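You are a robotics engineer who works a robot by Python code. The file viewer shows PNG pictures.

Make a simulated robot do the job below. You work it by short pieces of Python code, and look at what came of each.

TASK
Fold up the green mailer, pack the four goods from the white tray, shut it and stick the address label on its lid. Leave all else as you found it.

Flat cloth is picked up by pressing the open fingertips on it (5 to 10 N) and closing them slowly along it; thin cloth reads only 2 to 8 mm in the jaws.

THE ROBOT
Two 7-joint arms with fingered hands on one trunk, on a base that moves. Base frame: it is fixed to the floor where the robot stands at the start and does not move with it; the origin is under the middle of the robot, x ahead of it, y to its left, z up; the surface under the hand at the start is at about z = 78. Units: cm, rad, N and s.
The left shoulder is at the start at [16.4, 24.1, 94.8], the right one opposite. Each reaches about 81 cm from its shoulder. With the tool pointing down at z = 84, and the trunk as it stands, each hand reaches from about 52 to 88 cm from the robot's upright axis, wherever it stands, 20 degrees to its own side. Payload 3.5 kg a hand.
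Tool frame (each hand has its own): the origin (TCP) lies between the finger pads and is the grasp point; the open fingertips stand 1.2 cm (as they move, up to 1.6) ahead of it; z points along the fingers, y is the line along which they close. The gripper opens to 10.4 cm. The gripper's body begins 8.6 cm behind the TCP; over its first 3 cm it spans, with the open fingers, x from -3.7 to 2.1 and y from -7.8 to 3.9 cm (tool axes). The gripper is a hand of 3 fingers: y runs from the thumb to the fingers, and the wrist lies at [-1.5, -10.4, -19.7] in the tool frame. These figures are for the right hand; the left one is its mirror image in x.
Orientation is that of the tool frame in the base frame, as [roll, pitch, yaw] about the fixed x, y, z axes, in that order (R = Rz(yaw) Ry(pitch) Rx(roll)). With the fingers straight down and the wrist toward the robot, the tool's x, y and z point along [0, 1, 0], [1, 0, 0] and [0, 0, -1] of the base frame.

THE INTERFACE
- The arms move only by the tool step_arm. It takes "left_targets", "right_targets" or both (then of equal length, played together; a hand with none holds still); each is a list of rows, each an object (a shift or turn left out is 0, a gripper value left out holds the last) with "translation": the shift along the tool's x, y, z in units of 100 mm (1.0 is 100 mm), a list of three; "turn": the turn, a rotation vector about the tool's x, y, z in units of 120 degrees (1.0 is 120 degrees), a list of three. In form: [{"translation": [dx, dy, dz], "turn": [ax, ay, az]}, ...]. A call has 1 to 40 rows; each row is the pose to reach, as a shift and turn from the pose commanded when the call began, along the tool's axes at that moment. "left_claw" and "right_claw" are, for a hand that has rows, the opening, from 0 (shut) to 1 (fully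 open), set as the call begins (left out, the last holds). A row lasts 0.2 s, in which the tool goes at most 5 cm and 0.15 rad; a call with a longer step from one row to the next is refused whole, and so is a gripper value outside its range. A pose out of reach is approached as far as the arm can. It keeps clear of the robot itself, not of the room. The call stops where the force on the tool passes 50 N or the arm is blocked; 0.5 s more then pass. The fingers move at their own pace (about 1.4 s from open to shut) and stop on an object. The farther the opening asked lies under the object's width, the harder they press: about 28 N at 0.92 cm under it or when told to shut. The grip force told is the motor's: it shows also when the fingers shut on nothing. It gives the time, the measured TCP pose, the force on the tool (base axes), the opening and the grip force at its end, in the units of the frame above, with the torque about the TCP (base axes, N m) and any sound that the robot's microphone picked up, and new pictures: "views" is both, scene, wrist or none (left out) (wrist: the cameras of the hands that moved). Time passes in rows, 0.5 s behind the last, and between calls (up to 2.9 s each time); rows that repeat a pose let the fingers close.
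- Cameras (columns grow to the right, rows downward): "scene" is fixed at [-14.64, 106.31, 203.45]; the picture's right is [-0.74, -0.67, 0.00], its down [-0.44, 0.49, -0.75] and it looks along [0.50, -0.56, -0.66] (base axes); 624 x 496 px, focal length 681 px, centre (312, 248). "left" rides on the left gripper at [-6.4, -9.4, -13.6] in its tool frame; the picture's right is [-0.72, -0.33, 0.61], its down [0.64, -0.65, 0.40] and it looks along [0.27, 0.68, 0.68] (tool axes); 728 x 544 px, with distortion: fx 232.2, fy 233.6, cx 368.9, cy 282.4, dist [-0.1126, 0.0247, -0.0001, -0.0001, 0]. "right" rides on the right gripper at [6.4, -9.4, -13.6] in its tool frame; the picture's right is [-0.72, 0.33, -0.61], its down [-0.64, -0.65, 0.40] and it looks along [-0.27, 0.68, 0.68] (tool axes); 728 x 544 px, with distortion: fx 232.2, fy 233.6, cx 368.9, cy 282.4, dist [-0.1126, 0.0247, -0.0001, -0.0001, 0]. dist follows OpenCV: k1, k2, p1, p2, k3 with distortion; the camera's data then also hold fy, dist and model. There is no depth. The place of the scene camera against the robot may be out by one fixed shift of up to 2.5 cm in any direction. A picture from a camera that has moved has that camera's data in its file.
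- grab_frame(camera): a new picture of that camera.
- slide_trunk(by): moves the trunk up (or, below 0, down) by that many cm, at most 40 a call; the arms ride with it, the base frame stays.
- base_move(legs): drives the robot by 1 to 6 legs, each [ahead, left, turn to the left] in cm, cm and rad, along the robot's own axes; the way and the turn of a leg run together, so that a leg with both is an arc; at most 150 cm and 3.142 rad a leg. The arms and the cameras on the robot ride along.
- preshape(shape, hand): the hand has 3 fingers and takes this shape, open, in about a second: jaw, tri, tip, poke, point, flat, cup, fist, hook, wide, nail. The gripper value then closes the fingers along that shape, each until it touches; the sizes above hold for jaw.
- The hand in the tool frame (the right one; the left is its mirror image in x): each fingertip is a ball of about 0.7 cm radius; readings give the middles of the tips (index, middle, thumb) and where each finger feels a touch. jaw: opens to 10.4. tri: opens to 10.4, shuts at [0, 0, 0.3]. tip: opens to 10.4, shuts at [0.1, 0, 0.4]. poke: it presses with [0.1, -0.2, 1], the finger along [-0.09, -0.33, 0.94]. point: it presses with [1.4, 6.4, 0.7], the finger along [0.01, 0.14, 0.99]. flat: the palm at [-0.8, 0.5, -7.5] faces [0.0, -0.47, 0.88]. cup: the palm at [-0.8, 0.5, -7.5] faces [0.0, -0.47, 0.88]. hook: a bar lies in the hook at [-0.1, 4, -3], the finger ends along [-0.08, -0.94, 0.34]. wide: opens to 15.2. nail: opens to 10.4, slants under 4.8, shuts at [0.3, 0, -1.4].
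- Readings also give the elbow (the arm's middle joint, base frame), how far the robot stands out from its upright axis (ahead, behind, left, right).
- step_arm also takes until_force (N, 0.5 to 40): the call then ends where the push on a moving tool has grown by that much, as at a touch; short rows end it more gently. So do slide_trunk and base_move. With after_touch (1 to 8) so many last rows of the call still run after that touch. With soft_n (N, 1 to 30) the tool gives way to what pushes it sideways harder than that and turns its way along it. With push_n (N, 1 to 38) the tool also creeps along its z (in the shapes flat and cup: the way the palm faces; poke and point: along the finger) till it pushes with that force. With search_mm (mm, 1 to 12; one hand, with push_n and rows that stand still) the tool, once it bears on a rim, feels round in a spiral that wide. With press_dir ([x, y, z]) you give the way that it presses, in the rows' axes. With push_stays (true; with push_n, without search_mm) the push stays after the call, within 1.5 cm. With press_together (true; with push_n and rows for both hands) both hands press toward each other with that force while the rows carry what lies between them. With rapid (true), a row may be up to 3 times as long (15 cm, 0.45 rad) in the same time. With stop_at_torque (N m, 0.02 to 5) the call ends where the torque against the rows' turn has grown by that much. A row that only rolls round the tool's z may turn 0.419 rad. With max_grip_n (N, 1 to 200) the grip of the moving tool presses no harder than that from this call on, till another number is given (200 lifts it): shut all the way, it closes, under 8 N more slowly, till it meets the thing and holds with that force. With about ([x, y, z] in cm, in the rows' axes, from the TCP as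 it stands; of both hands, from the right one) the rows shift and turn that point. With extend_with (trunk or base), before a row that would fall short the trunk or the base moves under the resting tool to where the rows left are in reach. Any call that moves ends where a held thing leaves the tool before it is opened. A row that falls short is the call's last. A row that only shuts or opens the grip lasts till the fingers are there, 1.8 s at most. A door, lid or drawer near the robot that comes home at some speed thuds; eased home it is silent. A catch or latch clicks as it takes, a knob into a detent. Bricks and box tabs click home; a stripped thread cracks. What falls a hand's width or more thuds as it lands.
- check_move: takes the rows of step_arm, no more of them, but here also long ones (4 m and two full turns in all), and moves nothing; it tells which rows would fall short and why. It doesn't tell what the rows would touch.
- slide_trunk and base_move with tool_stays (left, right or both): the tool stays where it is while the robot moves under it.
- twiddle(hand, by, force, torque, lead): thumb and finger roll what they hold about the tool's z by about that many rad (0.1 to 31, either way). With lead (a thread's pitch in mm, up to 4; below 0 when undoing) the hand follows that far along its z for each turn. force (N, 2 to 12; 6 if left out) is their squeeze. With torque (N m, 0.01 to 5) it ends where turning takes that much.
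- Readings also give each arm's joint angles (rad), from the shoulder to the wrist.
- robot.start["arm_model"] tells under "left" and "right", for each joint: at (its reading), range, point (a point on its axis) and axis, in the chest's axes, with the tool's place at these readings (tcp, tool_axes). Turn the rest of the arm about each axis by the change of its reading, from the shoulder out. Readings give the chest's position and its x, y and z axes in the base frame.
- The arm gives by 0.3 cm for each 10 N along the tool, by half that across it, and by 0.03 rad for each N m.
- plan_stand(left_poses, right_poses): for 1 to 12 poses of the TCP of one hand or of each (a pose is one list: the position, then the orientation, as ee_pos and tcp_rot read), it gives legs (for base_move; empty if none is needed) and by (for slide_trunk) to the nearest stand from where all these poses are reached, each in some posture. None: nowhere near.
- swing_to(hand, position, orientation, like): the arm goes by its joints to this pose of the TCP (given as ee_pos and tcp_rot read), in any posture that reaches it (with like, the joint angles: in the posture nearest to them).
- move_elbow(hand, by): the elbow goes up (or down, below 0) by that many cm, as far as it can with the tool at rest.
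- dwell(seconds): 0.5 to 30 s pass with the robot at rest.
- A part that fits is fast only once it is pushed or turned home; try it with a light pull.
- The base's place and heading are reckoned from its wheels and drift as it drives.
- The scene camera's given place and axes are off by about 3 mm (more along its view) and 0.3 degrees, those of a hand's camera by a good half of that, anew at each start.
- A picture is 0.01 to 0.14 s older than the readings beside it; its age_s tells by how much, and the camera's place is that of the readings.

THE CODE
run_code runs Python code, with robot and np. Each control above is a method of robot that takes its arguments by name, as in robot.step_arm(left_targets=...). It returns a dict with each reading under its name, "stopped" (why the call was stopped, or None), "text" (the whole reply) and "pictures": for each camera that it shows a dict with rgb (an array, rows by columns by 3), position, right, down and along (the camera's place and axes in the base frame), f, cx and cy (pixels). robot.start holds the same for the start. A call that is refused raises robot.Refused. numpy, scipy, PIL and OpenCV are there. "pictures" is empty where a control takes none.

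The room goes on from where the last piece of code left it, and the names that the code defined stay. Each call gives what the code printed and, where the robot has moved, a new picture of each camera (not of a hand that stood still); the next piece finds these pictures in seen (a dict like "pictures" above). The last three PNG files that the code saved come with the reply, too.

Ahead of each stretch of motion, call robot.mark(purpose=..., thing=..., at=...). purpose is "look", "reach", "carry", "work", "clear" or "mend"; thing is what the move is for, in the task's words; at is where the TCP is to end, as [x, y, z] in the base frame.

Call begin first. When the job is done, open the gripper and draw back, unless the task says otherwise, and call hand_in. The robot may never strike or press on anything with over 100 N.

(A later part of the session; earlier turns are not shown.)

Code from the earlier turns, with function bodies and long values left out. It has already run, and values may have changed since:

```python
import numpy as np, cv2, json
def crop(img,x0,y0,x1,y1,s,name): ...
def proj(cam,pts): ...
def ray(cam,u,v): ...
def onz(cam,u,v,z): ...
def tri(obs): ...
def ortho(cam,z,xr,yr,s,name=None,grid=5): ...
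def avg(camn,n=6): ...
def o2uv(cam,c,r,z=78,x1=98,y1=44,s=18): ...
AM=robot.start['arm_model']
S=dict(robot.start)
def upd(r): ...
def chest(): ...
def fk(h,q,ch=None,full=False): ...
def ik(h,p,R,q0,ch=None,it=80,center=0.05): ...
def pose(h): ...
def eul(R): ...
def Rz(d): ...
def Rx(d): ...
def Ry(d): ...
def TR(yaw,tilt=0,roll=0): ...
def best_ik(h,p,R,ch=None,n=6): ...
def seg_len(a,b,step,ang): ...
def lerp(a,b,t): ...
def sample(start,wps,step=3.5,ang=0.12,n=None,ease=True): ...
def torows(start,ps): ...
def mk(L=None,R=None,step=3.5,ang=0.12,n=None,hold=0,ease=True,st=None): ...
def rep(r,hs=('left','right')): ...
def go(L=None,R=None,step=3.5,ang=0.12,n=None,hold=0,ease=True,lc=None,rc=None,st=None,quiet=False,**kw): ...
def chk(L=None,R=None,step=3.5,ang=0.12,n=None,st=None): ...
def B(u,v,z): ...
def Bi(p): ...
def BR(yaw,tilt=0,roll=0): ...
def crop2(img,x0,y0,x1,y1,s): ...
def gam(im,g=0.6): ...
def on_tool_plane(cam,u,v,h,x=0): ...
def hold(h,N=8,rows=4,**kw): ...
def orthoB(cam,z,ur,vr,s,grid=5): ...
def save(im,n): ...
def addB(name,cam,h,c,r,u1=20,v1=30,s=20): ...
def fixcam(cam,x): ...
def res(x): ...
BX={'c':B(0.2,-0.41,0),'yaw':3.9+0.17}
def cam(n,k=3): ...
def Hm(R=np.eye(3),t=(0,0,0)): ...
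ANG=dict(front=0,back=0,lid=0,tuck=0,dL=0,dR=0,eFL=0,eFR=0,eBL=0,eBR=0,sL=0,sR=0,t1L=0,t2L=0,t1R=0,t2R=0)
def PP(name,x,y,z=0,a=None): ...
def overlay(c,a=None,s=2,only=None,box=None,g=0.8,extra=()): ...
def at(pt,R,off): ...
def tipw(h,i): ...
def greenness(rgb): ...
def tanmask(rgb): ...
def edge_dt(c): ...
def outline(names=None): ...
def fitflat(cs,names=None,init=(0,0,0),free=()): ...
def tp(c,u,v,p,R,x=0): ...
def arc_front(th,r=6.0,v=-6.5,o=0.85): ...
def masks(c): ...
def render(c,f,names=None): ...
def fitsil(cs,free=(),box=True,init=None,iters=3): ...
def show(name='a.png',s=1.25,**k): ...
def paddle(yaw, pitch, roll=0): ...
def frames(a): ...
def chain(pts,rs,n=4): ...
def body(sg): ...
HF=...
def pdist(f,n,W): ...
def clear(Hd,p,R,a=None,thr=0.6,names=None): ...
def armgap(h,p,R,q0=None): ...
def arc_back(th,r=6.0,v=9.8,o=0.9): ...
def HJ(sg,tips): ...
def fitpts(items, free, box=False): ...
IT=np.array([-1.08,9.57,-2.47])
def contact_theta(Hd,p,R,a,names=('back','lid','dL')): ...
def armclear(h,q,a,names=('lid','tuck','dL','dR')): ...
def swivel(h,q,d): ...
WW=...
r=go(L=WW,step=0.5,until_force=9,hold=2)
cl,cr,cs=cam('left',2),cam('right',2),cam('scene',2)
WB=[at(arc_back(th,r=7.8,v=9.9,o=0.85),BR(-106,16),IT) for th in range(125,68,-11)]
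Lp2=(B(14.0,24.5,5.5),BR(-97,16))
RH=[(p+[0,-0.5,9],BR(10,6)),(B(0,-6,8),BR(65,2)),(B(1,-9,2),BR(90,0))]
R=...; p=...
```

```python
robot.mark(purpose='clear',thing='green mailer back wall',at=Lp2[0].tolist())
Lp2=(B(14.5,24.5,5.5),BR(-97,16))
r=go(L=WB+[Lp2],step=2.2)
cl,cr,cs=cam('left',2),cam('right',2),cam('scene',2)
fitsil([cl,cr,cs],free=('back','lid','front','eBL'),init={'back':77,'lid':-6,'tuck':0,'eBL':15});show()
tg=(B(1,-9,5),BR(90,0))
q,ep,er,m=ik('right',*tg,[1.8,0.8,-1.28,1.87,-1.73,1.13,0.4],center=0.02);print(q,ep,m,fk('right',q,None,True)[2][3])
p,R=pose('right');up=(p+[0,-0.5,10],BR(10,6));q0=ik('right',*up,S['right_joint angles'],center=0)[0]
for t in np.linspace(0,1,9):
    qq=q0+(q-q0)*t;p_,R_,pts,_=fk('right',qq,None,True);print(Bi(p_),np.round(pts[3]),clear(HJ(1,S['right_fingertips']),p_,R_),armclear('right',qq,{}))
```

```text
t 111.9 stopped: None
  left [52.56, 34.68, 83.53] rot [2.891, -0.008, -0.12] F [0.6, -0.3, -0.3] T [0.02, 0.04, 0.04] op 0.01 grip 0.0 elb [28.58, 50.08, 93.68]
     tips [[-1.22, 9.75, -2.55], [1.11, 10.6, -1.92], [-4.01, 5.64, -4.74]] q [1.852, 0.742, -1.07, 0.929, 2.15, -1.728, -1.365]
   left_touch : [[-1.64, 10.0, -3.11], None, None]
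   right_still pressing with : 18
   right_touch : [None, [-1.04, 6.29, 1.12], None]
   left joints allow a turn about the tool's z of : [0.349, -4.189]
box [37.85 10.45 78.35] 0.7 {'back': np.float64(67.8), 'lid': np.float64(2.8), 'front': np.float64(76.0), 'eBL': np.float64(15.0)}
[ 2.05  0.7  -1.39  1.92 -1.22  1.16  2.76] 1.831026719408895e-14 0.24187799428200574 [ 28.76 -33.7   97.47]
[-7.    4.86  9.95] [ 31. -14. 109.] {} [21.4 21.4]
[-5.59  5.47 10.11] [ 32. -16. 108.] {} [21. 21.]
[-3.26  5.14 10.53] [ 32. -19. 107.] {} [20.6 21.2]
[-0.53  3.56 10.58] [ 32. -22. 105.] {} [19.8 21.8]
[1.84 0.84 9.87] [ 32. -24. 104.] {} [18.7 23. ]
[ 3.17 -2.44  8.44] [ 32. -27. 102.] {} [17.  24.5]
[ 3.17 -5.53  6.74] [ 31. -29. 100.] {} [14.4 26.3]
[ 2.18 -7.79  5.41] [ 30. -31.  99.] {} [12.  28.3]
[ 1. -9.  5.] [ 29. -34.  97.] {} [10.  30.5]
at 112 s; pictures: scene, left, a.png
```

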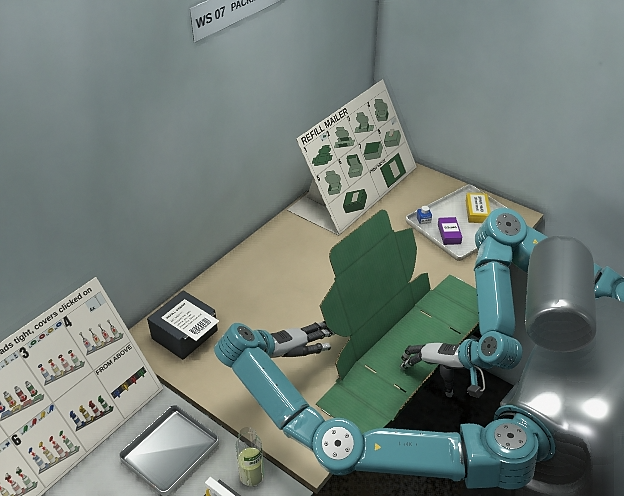

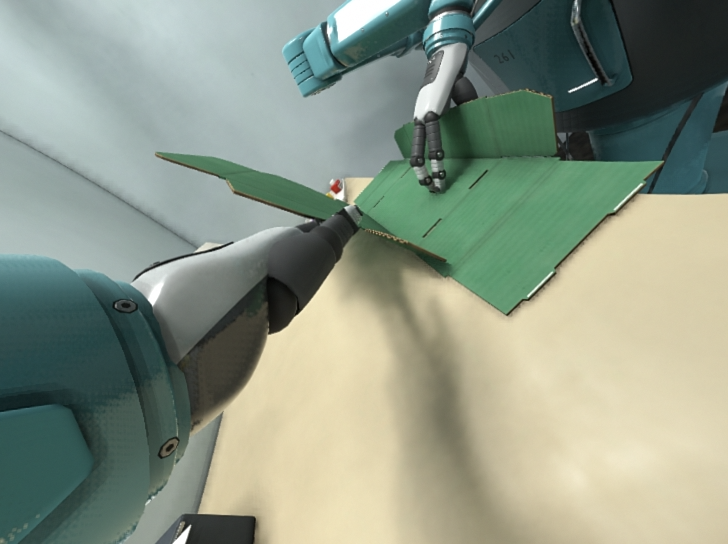

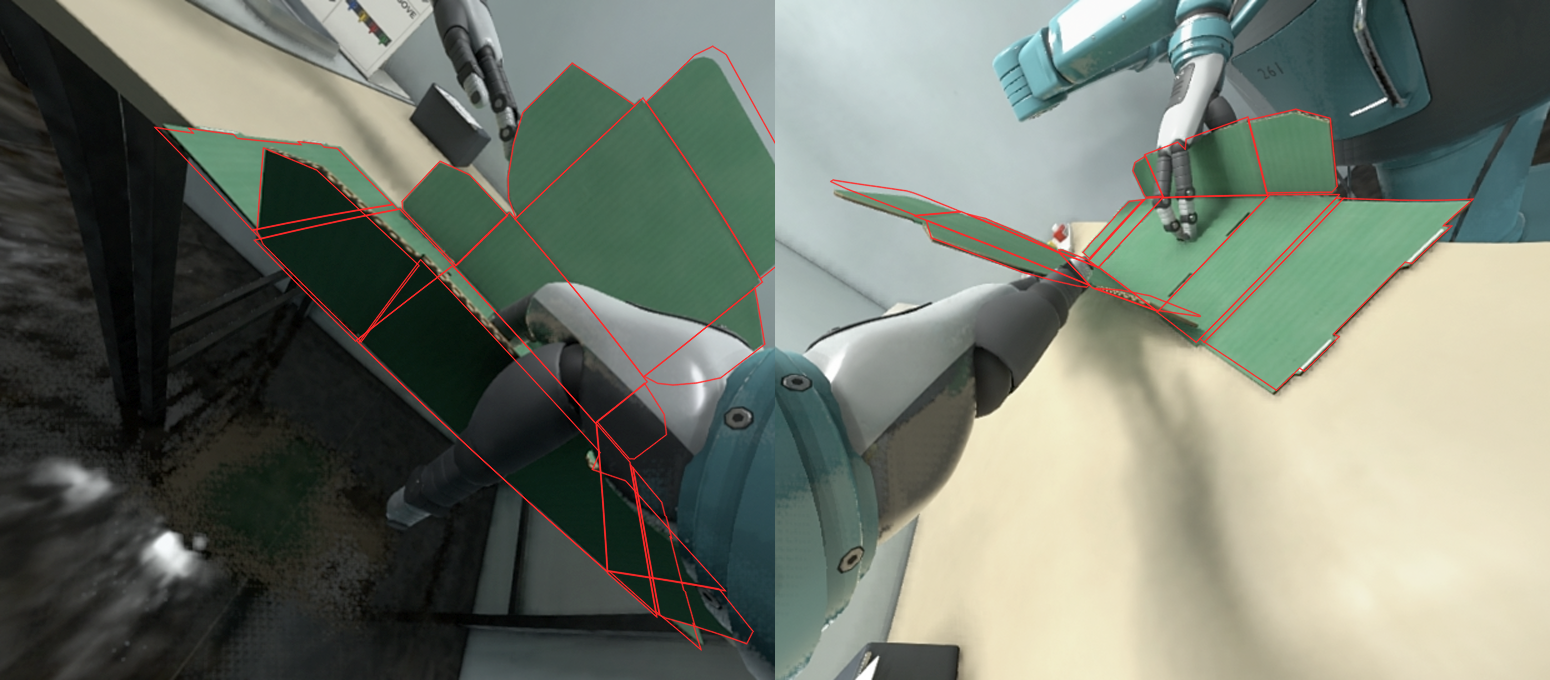

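```python
RG=np.array(AM['right']['range']);RG0=RG.copy()
def scan(h,p,R,seed):
    rg0=np.array(AM[h]['range']).copy();AM[h]['range']=[list(x) for x in rg0[:4]]+[[-7,7],[-2.007,2.007],[-7,7]]
    q=ik(h,p,R,seed,center=0)[0];out=[]
    for sg in(1,-1):
        qq=q.copy()
        for i in range(9):
            z=fk(h,qq,None,True)[2][3];out.append((z[2],qq.copy(),np.linalg.norm(fk(h,qq)[0]-p)));qq=swivel(h,qq,0.22*sg)
    AM[h]['range']=[list(x) for x in rg0]
    out.sort(key=lambda o:o[0]);return [o for o in out if o[2]<0.3]
for nm,(p,R) in {'hold':(B(1,-9,0.5),BR(90,0)),'ear':(B(11,-21,3),BR(90,20)),'hook':(B(-7,-32,-3),BR(70,28)),'top':(B(0,-14,15),BR(90,5))}.items():
    print(nm)
    for z,q,e in scan('right',p,R,[2.05,0.7,-1.39,1.92,-1.22,1.16,-3.5])[::2]: print('  ',round(z),q)
```

```text
hold
   77 [ 1.23  0.2  -0.42  1.95 -1.88  1.97 -3.56]
   81 [ 1.36  0.4  -0.64  1.95 -1.71  1.72 -3.5 ]
   85 [ 1.53  0.56 -0.88  1.95 -1.57  1.49 -3.48]
   90 [ 1.73  0.66 -1.16  1.95 -1.44  1.27 -3.5 ]
   95 [ 1.96  0.71 -1.44  1.95 -1.3   1.08 -3.54]
   98 [ 2.08  0.72 -1.58  1.95 -1.23  0.99 -3.58]
   102 [ 2.3   0.69 -1.86  1.95 -1.05  0.83 -3.67]
   107 [ 2.49  0.63 -2.1   1.95 -0.84  0.68 -3.82]
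   110 [ 2.64  0.54 -2.29  1.95 -0.57  0.58 -4.03]
ear
   80 [ 1.31  0.34 -0.08  1.41 -1.66  1.94 -4.07]
   82 [ 1.35  0.52 -0.33  1.41 -1.44  1.73 -4.08]
   85 [ 1.45  0.68 -0.61  1.41 -1.23  1.55 -4.12]
   89 [ 1.6   0.8  -0.91  1.41 -1.03  1.4  -4.2 ]
   92 [ 1.78  0.86 -1.22  1.41 -0.85  1.27 -4.29]
   94 [ 1.88  0.88 -1.38  1.41 -0.75  1.22 -4.34]
   97 [ 2.07  0.89 -1.69  1.41 -0.56  1.14 -4.45]
   100 [ 2.26  0.85 -1.99  1.41 -0.35  1.08 -4.59]
   104 [ 2.43  0.78 -2.27  1.41 -0.12  1.05 -4.75]
hook
   86 [ 2.88  1.99 -2.5   2.13 -0.88  1.08 -4.31]
   90 [ 2.59  1.87 -2.32  2.13 -0.73  0.96 -4.45]
   93 [ 2.27  1.81 -2.08  2.13 -0.62  0.89 -4.55]
   95 [ 1.95  1.78 -1.81  2.13 -0.52  0.85 -4.64]
   97 [ 1.63  1.77 -1.54  2.13 -0.43  0.82 -4.73]
   97 [ 1.47  1.78 -1.41  2.13 -0.38  0.8  -4.77]
   99 [ 1.15  1.8  -1.14  2.13 -0.27  0.78 -4.87]
   101 [ 0.84  1.84 -0.9   2.13 -0.13  0.76 -5.01]
   104 [ 0.57  1.93 -0.71  2.13  0.06  0.75 -5.19]
top
   87 [ 1.6   0.33 -0.32  1.86 -1.47  2.01 -3.35]
   88 [ 1.64  0.42 -0.42  1.86 -1.4   1.9  -3.37]
   92 [ 1.77  0.61 -0.66  1.86 -1.25  1.67 -3.43]
   96 [ 1.95  0.75 -0.94  1.86 -1.11  1.48 -3.5 ]
   100 [ 2.16  0.83 -1.23  1.86 -0.97  1.32 -3.6 ]
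   102 [ 2.28  0.85 -1.38  1.86 -0.9   1.25 -3.65]
   106 [ 2.5   0.86 -1.68  1.86 -0.75  1.13 -3.77]
   110 [ 2.72  0.82 -1.97  1.86 -0.57  1.03 -3.91]
   113 [ 2.91  0.74 -2.23  1.86 -0.36  0.96 -4.09]
at 112 s; pictures: none, as the robot has not moved
```

```python
HR=HJ(1,S['right_fingertips'])
p,R=pose('right');up=(p+[0,-1,10.5],BR(10,6));q0=ik('right',*up,S['right_joint angles'],center=0)[0]
for tg in[(B(1,-9,7),BR(90,0)),(B(-1,-12,12),BR(80,5))]:
    q1,ep,er,m=ik('right',*tg,[1.95,0.7,-1.39,1.92,1.9,-1.16,-0.38],center=0.0);print(q0,q1,ep,m)
    for t in np.linspace(0,1,11):
        qq=q0+(q1-q0)*t;p_,R_,pts,_=fk('right',qq,None,True);print(Bi(p_),np.round(pts[3]),clear(HR,p_,R_,thr=3),round(float(np.linalg.norm(p_-(up[0]+(tg[0]-up[0])*t))),1))
```

```text
[ 2.46  0.02 -1.43  2.13 -1.79  1.7  -1.23] [ 2.05  0.68 -1.33  1.9   1.94 -1.21 -0.36] 3.6241597746139513e-14 0.6149453698514393
[-7.01  4.36 10.45] [ 31. -14. 110.] {} 0.0
[-14.86   5.75   8.23] [ 31. -16. 109.] {'index/front': -0.5, 'middle/front': -0.7} 9.3
[-21.95   8.24  11.78] [ 32. -18. 107.] {} 17.9
[-24.6   11.36  19.69] [ 32. -20. 106.] {} 25.0
[-20.88  13.85  28.52] [ 32. -22. 105.] {} 29.8
[-11.7   14.39  34.28] [ 32. -24. 104.] {} 31.7
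[-0.5  12.31 34.32] [ 32. -26. 103.] {} 30.5
[ 8.39  7.94 28.61] [ 31. -28. 101.] {} 26.2
[11.69  2.3  19.66] [ 31. -30. 100.] {'thumb/lid': 0.4, 'thumb/tuck': 2.4} 19.2
[ 8.6  -3.51 11.33] [ 30. -32.  99.] {'middle/lid': 2.4, 'thumb/lid': 1.8, 'thumb/dR': 2.2} 10.2
[ 1. -9.  7.] [ 29. -33.  98.] {} 0.0
[ 2.46  0.02 -1.43  2.13 -1.79  1.7  -1.23] [ 2.12  0.86 -1.25  2.04  1.98 -1.18 -0.18] 2.3448583132868502e-14 0.4745043334775203
[-7.01  4.36 10.45] [ 31. -14. 110.] {} 0.0
[-14.77   5.35   8.61] [ 31. -17. 109.] {'index/front': -0.7, 'middle/front': -0.8} 9.0
[-21.85   7.4   12.39] [ 31. -19. 108.] {} 17.3
[-24.73   9.95  20.48] [ 32. -22. 107.] {} 24.1
[-21.57  11.77  29.62] [ 31. -24. 106.] {} 28.7
[-13.17  11.65  36.01] [ 31. -27. 105.] {} 30.6
[-2.69  9.07 37.04] [ 30. -29. 104.] {} 29.5
[ 5.81  4.47 32.47] [ 29. -31. 102.] {} 25.4
[ 9.18 -1.13 24.48] [ 28. -34. 101.] {} 18.7
[ 6.42 -6.73 16.58] [ 27. -36. 100.] {} 10.0
[ -1. -12.  12.] [ 25. -37.  99.] {} 0.0
at 112 s; pictures: none, as the robot has not moved
```

```python
robot.mark(purpose='reach',thing='green mailer',at=B(1,-9,0.7).tolist())
r=upd(robot.preshape(shape='jaw',hand='left'))
p,R=pose('right')
r=go(R=[(p+[0,0,4],R),(p+[0,-1,10.5],BR(10,6))],step=4,quiet=True)
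tg=(B(1,-9,4),BR(92,0))
q1=ik('right',*tg,[2.05,0.7,-1.39,1.92,-1.22,1.16,2.76],center=0.0)[0];q0=np.array(S['right_joint angles'])
bad=[clear(HR,*fk('right',q0+(q1-q0)*t),thr=0.8) for t in np.linspace(0,1,15)];print(q1,[b for b in bad if b])
if not any(bad):
    r=upd(robot.swing_to(hand='right',position=tg[0].tolist(),orientation=eul(tg[1]),like=q1.tolist()));rep(r)
cl,cr,cs=cam('left',2),cam('right',2),cam('scene',2)
fitsil([cl,cr,cs],free=('back','lid','tuck','front','eBL'));show()
```

```text
[ 2.02  0.7  -1.4   1.92 -1.22  1.15  2.71] []
t 118.9 stopped: None
  left [52.56, 34.69, 83.43] rot [2.889, -0.008, -0.121] F [0.3, -0.1, -0.3] T [0.02, 0.02, 0.01] op 9.9 grip 0.0 elb [28.81, 50.04, 93.49]
     tips [[-0.61, 5.87, 0.37], [1.17, 5.87, 0.39], [0.05, -5.87, 0.22]] q [1.848, 0.738, -1.072, 0.922, 2.149, -1.728, -1.372]
  right [38.92, 1.5, 82.28] rot [-3.141, -0.001, -3.095] F [0.1, -0.3, 0.0] T [0.0, 0.01, 0.02] op 10.25 grip 0.1 elb [28.95, -33.47, 96.22]
     tips [[0.57, 5.69, 0.26], [-1.04, 5.91, 0.41], [-0.01, -6.04, 0.15]] q [1.998, 0.691, -1.374, 1.911, -1.229, 1.169, 2.716]
box [37.85 10.35 78.35] 0.9 {'back': np.float64(52.8), 'lid': np.float64(-1.0), 'tuck': np.float64(1.5), 'front': np.float64(83.5), 'eBL': np.float64(10.8)}
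at 119 s; pictures: scene, right, left, a.png
```

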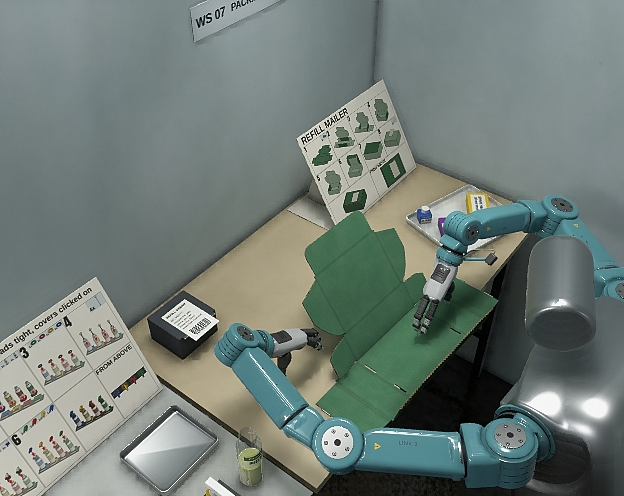

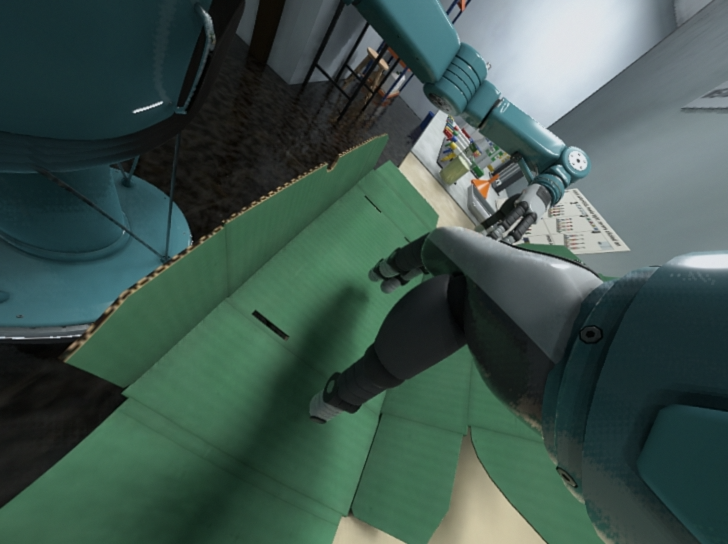

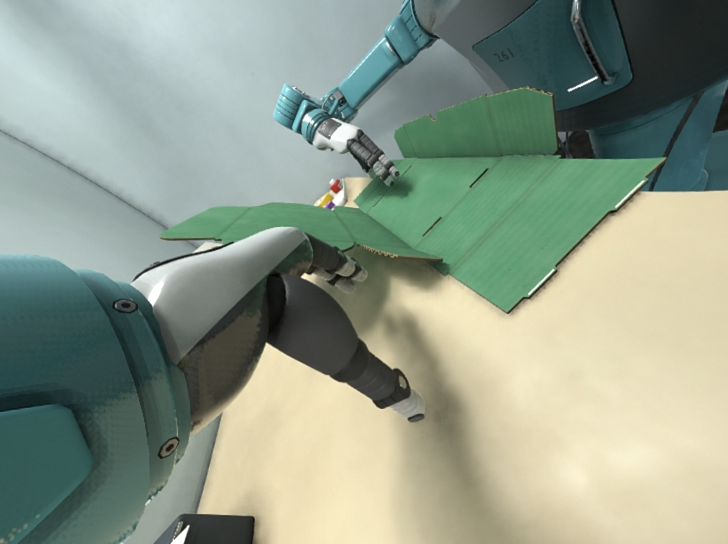

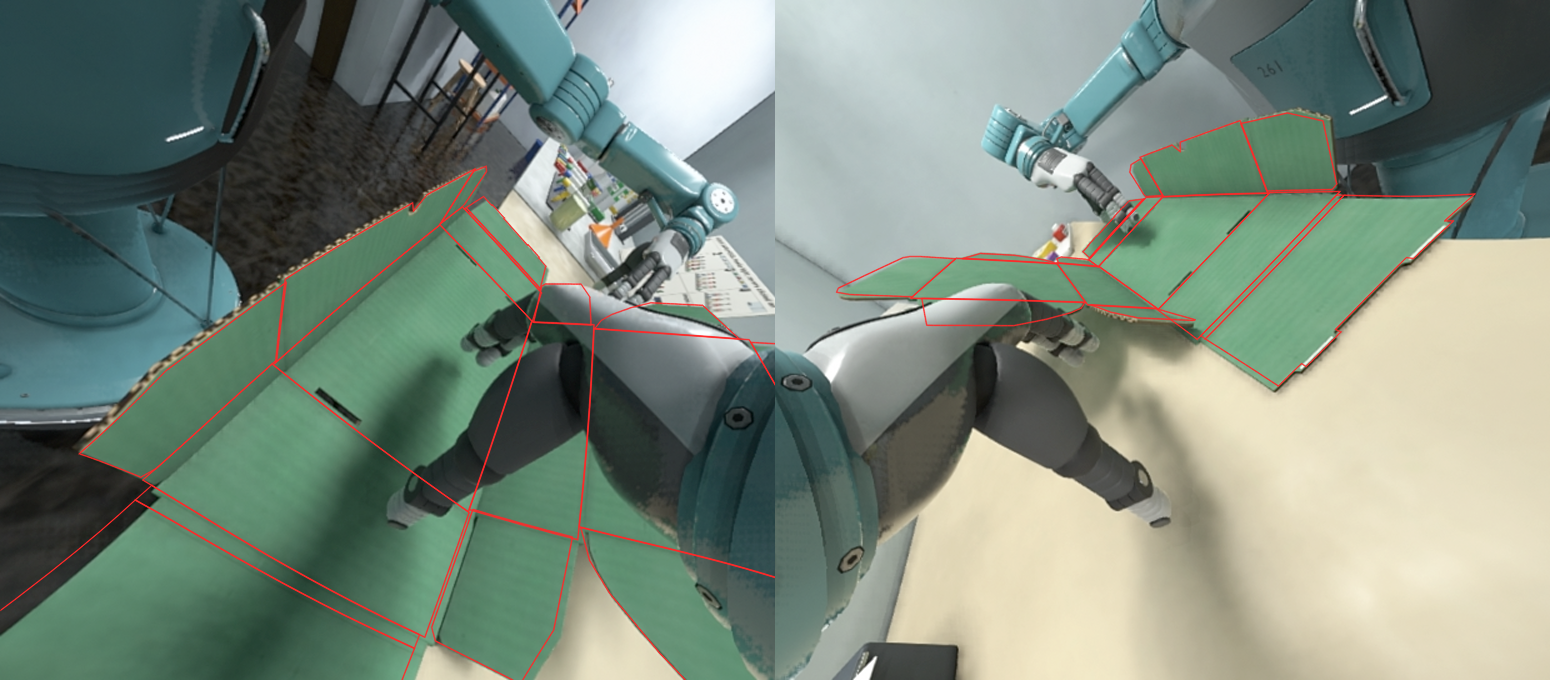

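```python
robot.mark(purpose='work',thing='green mailer',at=B(1,-9,0.9).tolist())
r=go(R=[(B(1,-9,2),BR(92,-0.5))],n=2,ease=False,quiet=True)
r=go(R=[(B(1,-9,0.0),BR(92,-0.5))],step=0.5,ease=False,until_force=4,quiet=True)
r=hold('right',20,rows=3)
FM={'left':np.array([0.27,5.87,0.38]),'right':np.array([-0.25,5.83,0.35])}
HL=HJ(-1,S['left_fingertips'])
def ear_path(h,fb,betas,rad=4.9,z=2.2,lean0=12,tilt=5):
    # fb=+1 back ear, -1 front ear; beta: top-view angle of the ear from straight out
    sg=1 if h=='left' else -1;out=[]
    for b in betas:
        bb=np.radians(b);d=np.array([-fb*np.sin(bb),sg*np.cos(bb)]);n=np.array([fb*np.cos(bb),sg*np.sin(bb)])
        o=0.85+0.85*abs(n[0]);pt=np.array([fb*8.1,sg*11.62])+d*rad+n*o
        lean=lean0*np.clip(1-b/80,0,1)
        R=Rz(BX['yaw'])@Ry(fb*lean)@TR(-sg*(92 if h=='left' else 94),tilt)
        out.append(at(B(pt[0],pt[1],z),R,FM[h]))
    return out
Rl=Rz(BX['yaw'])@Ry(12)@TR(-92,5)
st=at(B(13.6,17.3,2.2),Rl,FM['left'])
EB=[st]+ear_path('left',1,range(0,141,10))
for (p,R),al,th in zip(EB,[10]+list(range(0,141,10)),[53,75,75,75,74,72,70,66,62,58,56,55,54,52,50,50]):
    print(al,Bi(p+R@FM['left']),clear(HL,p,R,{'eBL':max(al,10) if al<100 else al-6,'back':th}))
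print(armgap('left',*st));r=robot.check_move(**mk(L=EB));print(r['text'][:100])
```

```text
t 122.4 stopped: None
  right [38.96, 1.53, 79.26] rot [3.12, 0.012, -3.092] F [-1.9, -3.9, 17.1] T [0.89, -0.06, 0.02] op 10.17 grip 0.1 elb [28.72, -34.05, 94.82]
     tips [[0.57, 5.69, 0.26], [-1.08, 5.83, 0.33], [0.01, -6.01, 0.1]] q [1.925, 0.71, -1.396, 1.936, -1.29, 1.1, 2.686]
   left_mean force : [0.24, 0.55, 0.05]
   right_mean force : [-0.57, -3.4, 12.51]
   right_still pressing with : 20
   right_touch : [None, [-0.89, 6.15, 1.05], [-0.06, -6.04, 0.74]]
   right joints allow a turn about the tool's z of : [0.175, -5.76]
10 [13.6 17.3  2.2] {}
0 [ 9.8  16.52  2.2 ] {'index/eBL': -0.2}
10 [ 8.91 16.74  2.2 ] {'index/eBL': -1.0}
20 [ 7.97 16.79  2.2 ] {'index/eBL': -1.0, 'middle/eBL': 0.6}
30 [ 7.02 16.66  2.2 ] {'index/eBL': -1.0, 'middle/eBL': 0.3}
40 [ 6.1  16.34  2.2 ] {'index/eBL': -0.9, 'middle/eBL': 0.0}
50 [ 5.24 15.84  2.2 ] {'index/eBL': -0.9, 'middle/eBL': -0.2, 'thumb/t2L': 0.5}
60 [ 4.49 15.17  2.2 ] {'index/eBL': -1.0, 'middle/eBL': -0.5, 'thumb/t2L': 0.5}
70 [ 3.89 14.37  2.2 ] {'index/eBL': -0.9, 'middle/eBL': -0.6, 'thumb/t2L': 0.6}
80 [ 3.45 13.45  2.2 ] {'index/eBL': -0.6, 'middle/eBL': -0.6, 'thumb/t2L': 0.6}
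90 [ 3.2  12.47  2.2 ] {'index/eBL': -0.2, 'middle/eBL': -0.4, 'thumb/t2L': 0.6}
100 [ 3.1  11.75  2.2 ] {'index/eBL': -0.4, 'middle/eBL': -0.6, 'thumb/t2L': 0.6}
110 [ 3.11 11.02  2.2 ] {'index/eBL': 0.2, 'middle/eBL': -0.3, 'thumb/t2L': 0.6}
120 [ 3.22 10.27  2.2 ] {'middle/eBL': -0.2, 'thumb/t2L': 0.6}
130 [3.45 9.54 2.2 ] {'middle/eBL': 0.0, 'thumb/t2L': 0.6}
140 [3.8  8.83 2.2 ] {'middle/eBL': 0.0, 'thumb/t2L': 0.6}
ik 0.0 el [29. 49. 94.] wr [57. 46. 98.] bottle 5.8
every row is in reach
left fingertips at the last pose, as now bent (base frame): [[40.6, 19.2, 80.7
at 122 s; pictures: scene, right
```

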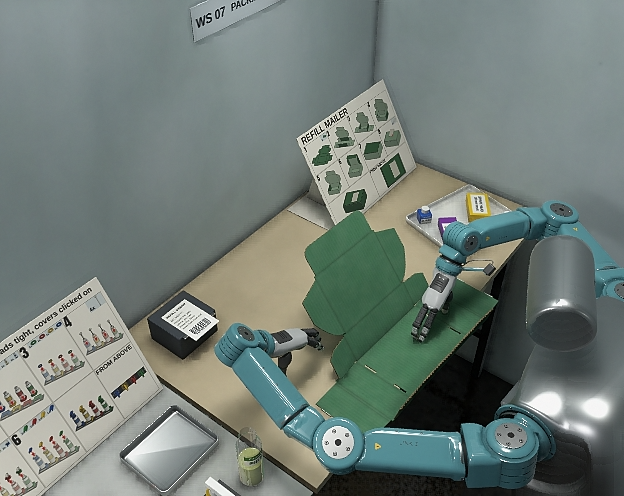

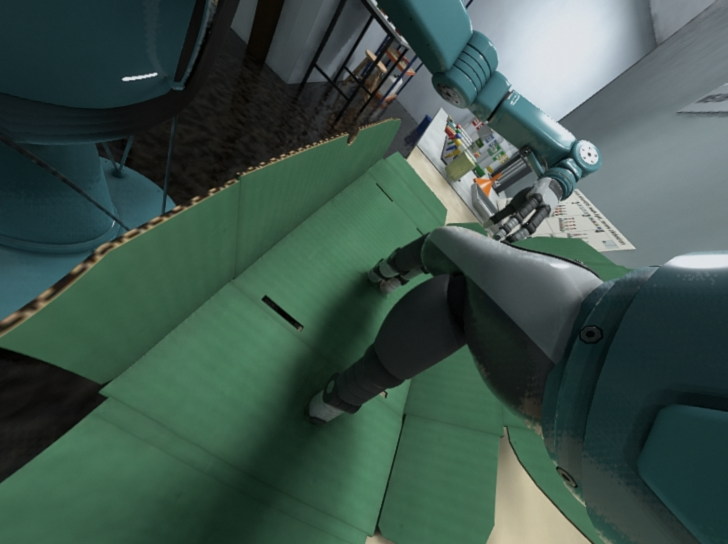

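```python
robot.mark(purpose='reach',thing='green mailer back-left ear',at=st[0].tolist())
r=go(L=[st,EB[1]],step=1.6,quiet=True)
EB2=ear_path('left',1,range(10,146,5))
robot.mark(purpose='work',thing='green mailer back-left ear',at=EB2[-1][0].tolist())
r=go(L=EB2,step=0.7,until_force=5)
cl,cr,cs=cam('left',2),cam('right',2),cam('scene',2)
fitsil([cl,cr,cs],free=('back','lid'),box=False,init={'eBL':130});show()
```

```text
t 130.0 stopped: None
  left [41.46, 24.67, 80.08] rot [3.053, 0.001, -0.028] F [-0.4, 0.6, -0.7] T [-0.04, 0.01, -0.02] op 10.03 grip 0.0 elb [23.72, 55.02, 91.77]
     tips [[-0.61, 5.71, 0.27], [1.17, 5.87, 0.39], [0.05, -5.87, 0.22]] q [1.721, 0.969, -1.129, 1.845, 1.993, -1.288, -0.764]
   left_touch : [None, [1.61, 6.53, -0.1], None]
   right_still pressing with : 20
   right_touch : [None, [-0.84, 6.2, 1.16], [0.24, -6.16, 0.91]]
   left joints allow a turn about the tool's z of : [2.443, -3.316]
box [37.85 10.35 78.35] 0.9 {'back': np.float64(51.0), 'lid': np.float64(-1.8)}
at 132 s; pictures: scene, right, left, a.png
```

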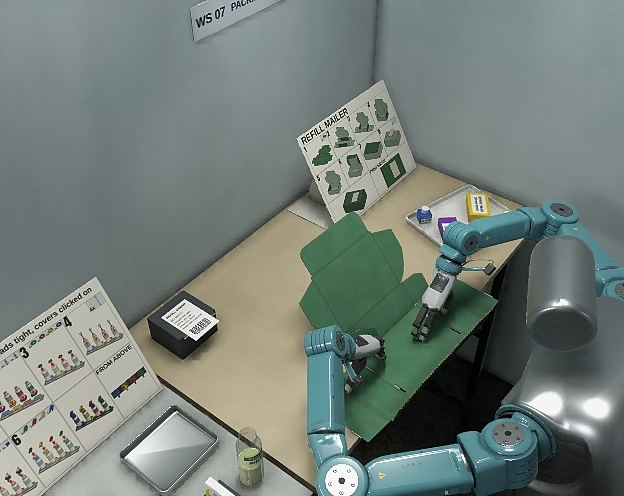

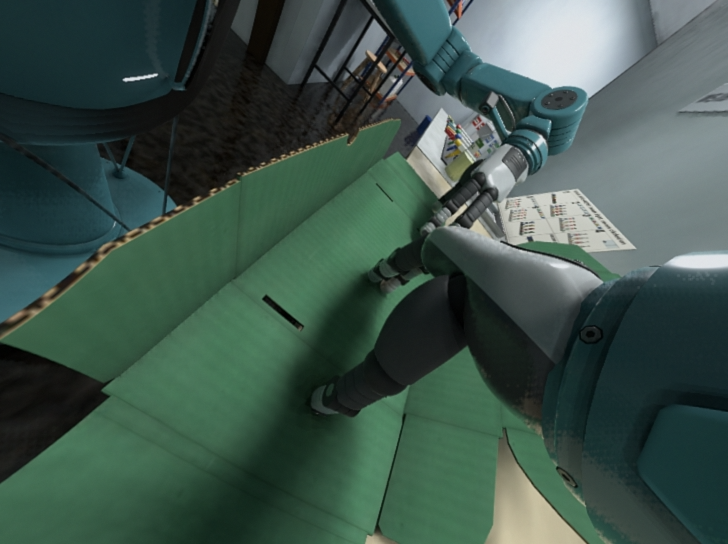

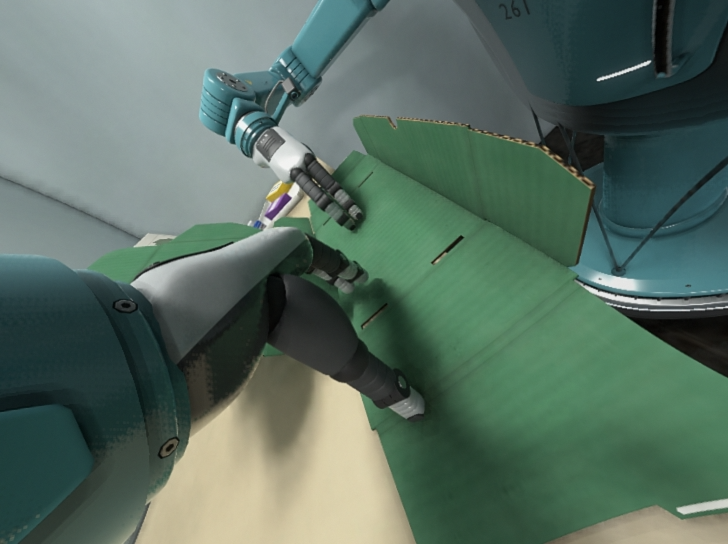

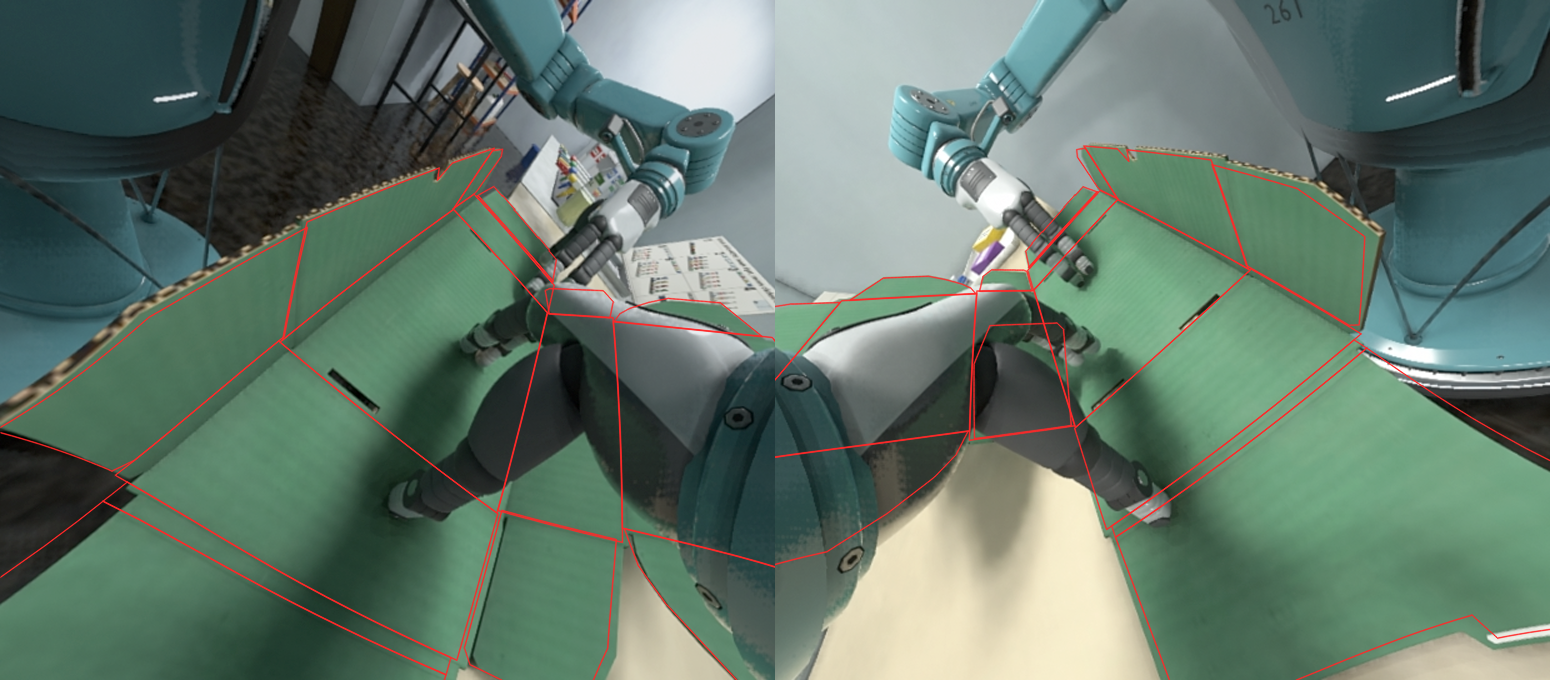

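```python
rep(r,['right'])
p,R=pose('left');tw=p+R@np.array([1.61,6.53,-0.1]);L_=(np.linalg.inv(frames(ANG)['back'])@np.r_[tw,1])[:3];print(Bi(tw),L_,np.degrees(np.arctan2(L_[2],L_[1]-11.62)))
def fitall(free,box=True,init=None,cams=None):
    fitsil(cams or [cl,cr,cs],free=free,box=box,init=init)
fitall(('front',),cams=[cl,cr])
Rl=BR(-92,5);Rf=Rz(BX['yaw'])@Ry(-12)@TR(-92,5)
TRN=[at(B(3.0,11,2.3),Rl,FM['left']),at(B(0,14.5,2.6),Rl,FM['left']),at(B(-3,20.5,2.8),Rl,FM['left']),at(B(-7.5,21.6,2.8),Rf,FM['left']),at(B(-11.3,20.8,2.6),Rf,FM['left']),at(B(-11.3,17.3,2.3),Rf,FM['left'])]
EF=ear_path('left',-1,range(0,141,10),rad=5.2)
for p,R in sample(pose('left'),TRN,n=14): print(Bi(p+R@FM['left']),clear(HL,p,R,{'eBL':79}))
for (p,R),al in zip(EF,range(0,141,10)): print(al,Bi(p+R@FM['left']),clear(HL,p,R,{'eFL':min(al,135),'eBL':79}))
r=robot.check_move(**mk(L=TRN+EF));print(r['text'][:300])
```

```text
t 130.0 stopped: None
  right [38.96, 1.5, 79.25] rot [3.123, 0.008, -3.091] F [-0.3, -6.2, 19.6] T [0.88, -0.14, 0.06] op 9.24 grip 0.1 elb [28.93, -33.98, 94.65]
     tips [[0.57, 5.69, 0.26], [-1.08, 5.84, 0.3], [0.13, -5.6, 0.26]] q [1.927, 0.707, -1.398, 1.93, -1.288, 1.107, 2.684]
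   left_touch : [None, [1.61, 6.53, -0.1], None]
   right_still pressing with : 20
   right_touch : [None, [-0.84, 6.2, 1.16], [0.24, -6.16, 0.91]]
   left joints allow a turn about the tool's z of : [2.443, -3.316]
[5.16 7.7  2.41] [0.2  7.7  3.72] 136.51938816328934
box [37.85 10.45 78.35] 0.9 {'front': np.float64(82.2)}
[3.53 9.28 2.03] {'palm/eBL': -0.1, 'middle/eBL': 0.0, 'thumb/t2L': 0.4}
[ 2.81 11.23  2.32] {'middle/eBL': 0.0}
[ 1.42 12.84  2.46] {'middle/eBL': -0.6}
[ 0.03 14.46  2.6 ] {}
[-0.93 16.36  2.66] {}
[-1.88 18.27  2.73] {}
[-2.84 20.18  2.79] {}
[-4.31 20.82  2.8 ] {}
[-5.88 21.2   2.8 ] {}
[-7.45 21.59  2.8 ] {}
[-9.52 21.17  2.69] {}
[-11.3   20.49   2.57] {}
[-11.3   18.36   2.39] {}
[-11.3  17.3   2.3] {}
0 [-9.8  16.82  2.2 ] {'middle/eFL': -0.2}
10 [-8.86 17.03  2.2 ] {'middle/eFL': -0.3}
20 [-7.87 17.07  2.2 ] {'middle/eFL': -0.4}
30 [-6.87 16.92  2.2 ] {'middle/eFL': -0.5}
40 [-5.91 16.57  2.2 ] {'middle/eFL': -0.6}
50 [-5.01 16.03  2.2 ] {'middle/eFL': -0.7, 'thumb/t2L': 0.6}
60 [-4.23 15.32  2.2 ] {'index/eFL': 0.4, 'middle/eFL': -0.7, 'thumb/t2L': 0.6}
70 [-3.6  14.47  2.2 ] {'index/eFL': 0.1, 'middle/eFL': -0.6, 'thumb/t2L': 0.6}
80 [-3.15 13.51  2.2 ] {'index/eFL': -0.1, 'middle/eFL': -0.5, 'thumb/t2L': 0.6}
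90 [-2.9  12.47  2.2 ] {'index/eFL': -0.3, 'middle/eFL': -0.4, 'thumb/t2L': 0.6}
100 [-2.81 11.7   2.2 ] {'index/eFL': -0.2, 'middle/eFL': 0.0, 'thumb/t2L': 0.6}
110 [-2.82 10.91  2.2 ] {'index/eFL': -0.1, 'middle/eFL': 0.5, 'thumb/t2L': 0.6}
120 [-2.96 10.12  2.2 ] {'index/eFL': -0.1, 'thumb/t2L': 0.6}
130 [-3.22  9.35  2.2 ] {'index/eFL': 0.0, 'thumb/t2L': 0.6}
140 [-3.61  8.6   2.2 ] {'index/eFL': -0.4, 'thumb/t2L': 0.6}
every row is in reach
left fingertips at the last pose, as now bent (base frame): [[33.4, 19.3, 80.7], [35.0, 19.1, 80.7], [34.2, 30.9, 79.8]]
at 134 s; pictures: scene
```

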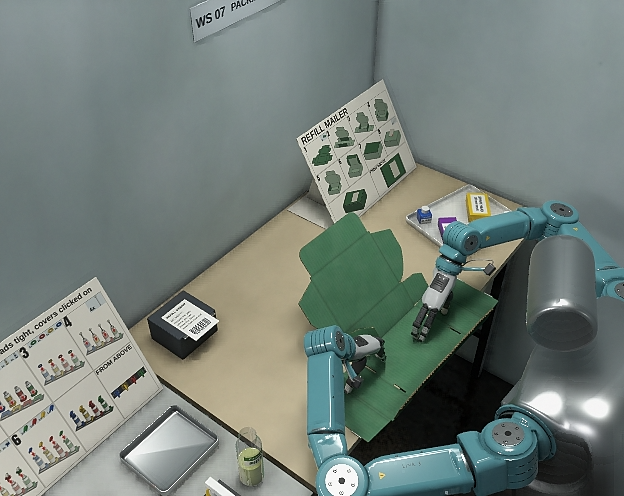

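```python
robot.mark(purpose='reach',thing='green mailer front-left ear',at=TRN[-1][0].tolist())
r=go(L=TRN,step=2.6,quiet=True)
cl,cr,cs=cam('left',2),cam('right',2),cam('scene',2)
fitall(('back','eBL'),box=False,init={'eBL':79});show('b.png')
EF=ear_path('left',-1,range(0,146,5),rad=5.2,z=2.3)
robot.mark(purpose='work',thing='green mailer front-left ear',at=EF[-1][0].tolist())
r=go(L=EF,step=0.7,until_force=6)
cl,cr,cs=cam('left',2),cam('right',2),cam('scene',2)
fitall(('front','back','eBL'),init={'eFL':135});show()
```

```text
box [37.85 10.45 78.35] 0.9 {'back': np.float64(49.2), 'eBL': np.float64(96.5)}
t 146.2 stopped: None
  left [33.58, 24.58, 80.39] rot [3.051, -0.003, -0.019] F [-0.5, 0.1, -0.3] T [0.01, 0.0, 0.03] op 10.06 grip 0.2 elb [18.97, 58.45, 92.1]
     tips [[-0.62, 5.91, 0.28], [1.05, 5.95, 0.45], [0.05, -5.87, 0.22]] q [1.649, 1.152, -1.052, 2.199, 1.986, -1.197, -0.593]
   left_touch : [[-1.09, 6.62, 0.59], None, None]
   right_still pressing with : 20
   right_touch : [None, [-0.78, 6.22, 1.07], [0.31, -6.2, 0.83]]
   left joints allow a turn about the tool's z of : [2.967, -0.698]
box [37.85 10.45 78.35] 0.9 {'front': np.float64(78.5), 'back': np.float64(49.2), 'eBL': np.float64(94.0)}
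at 148 s; pictures: scene, left, b.png, a.png
```

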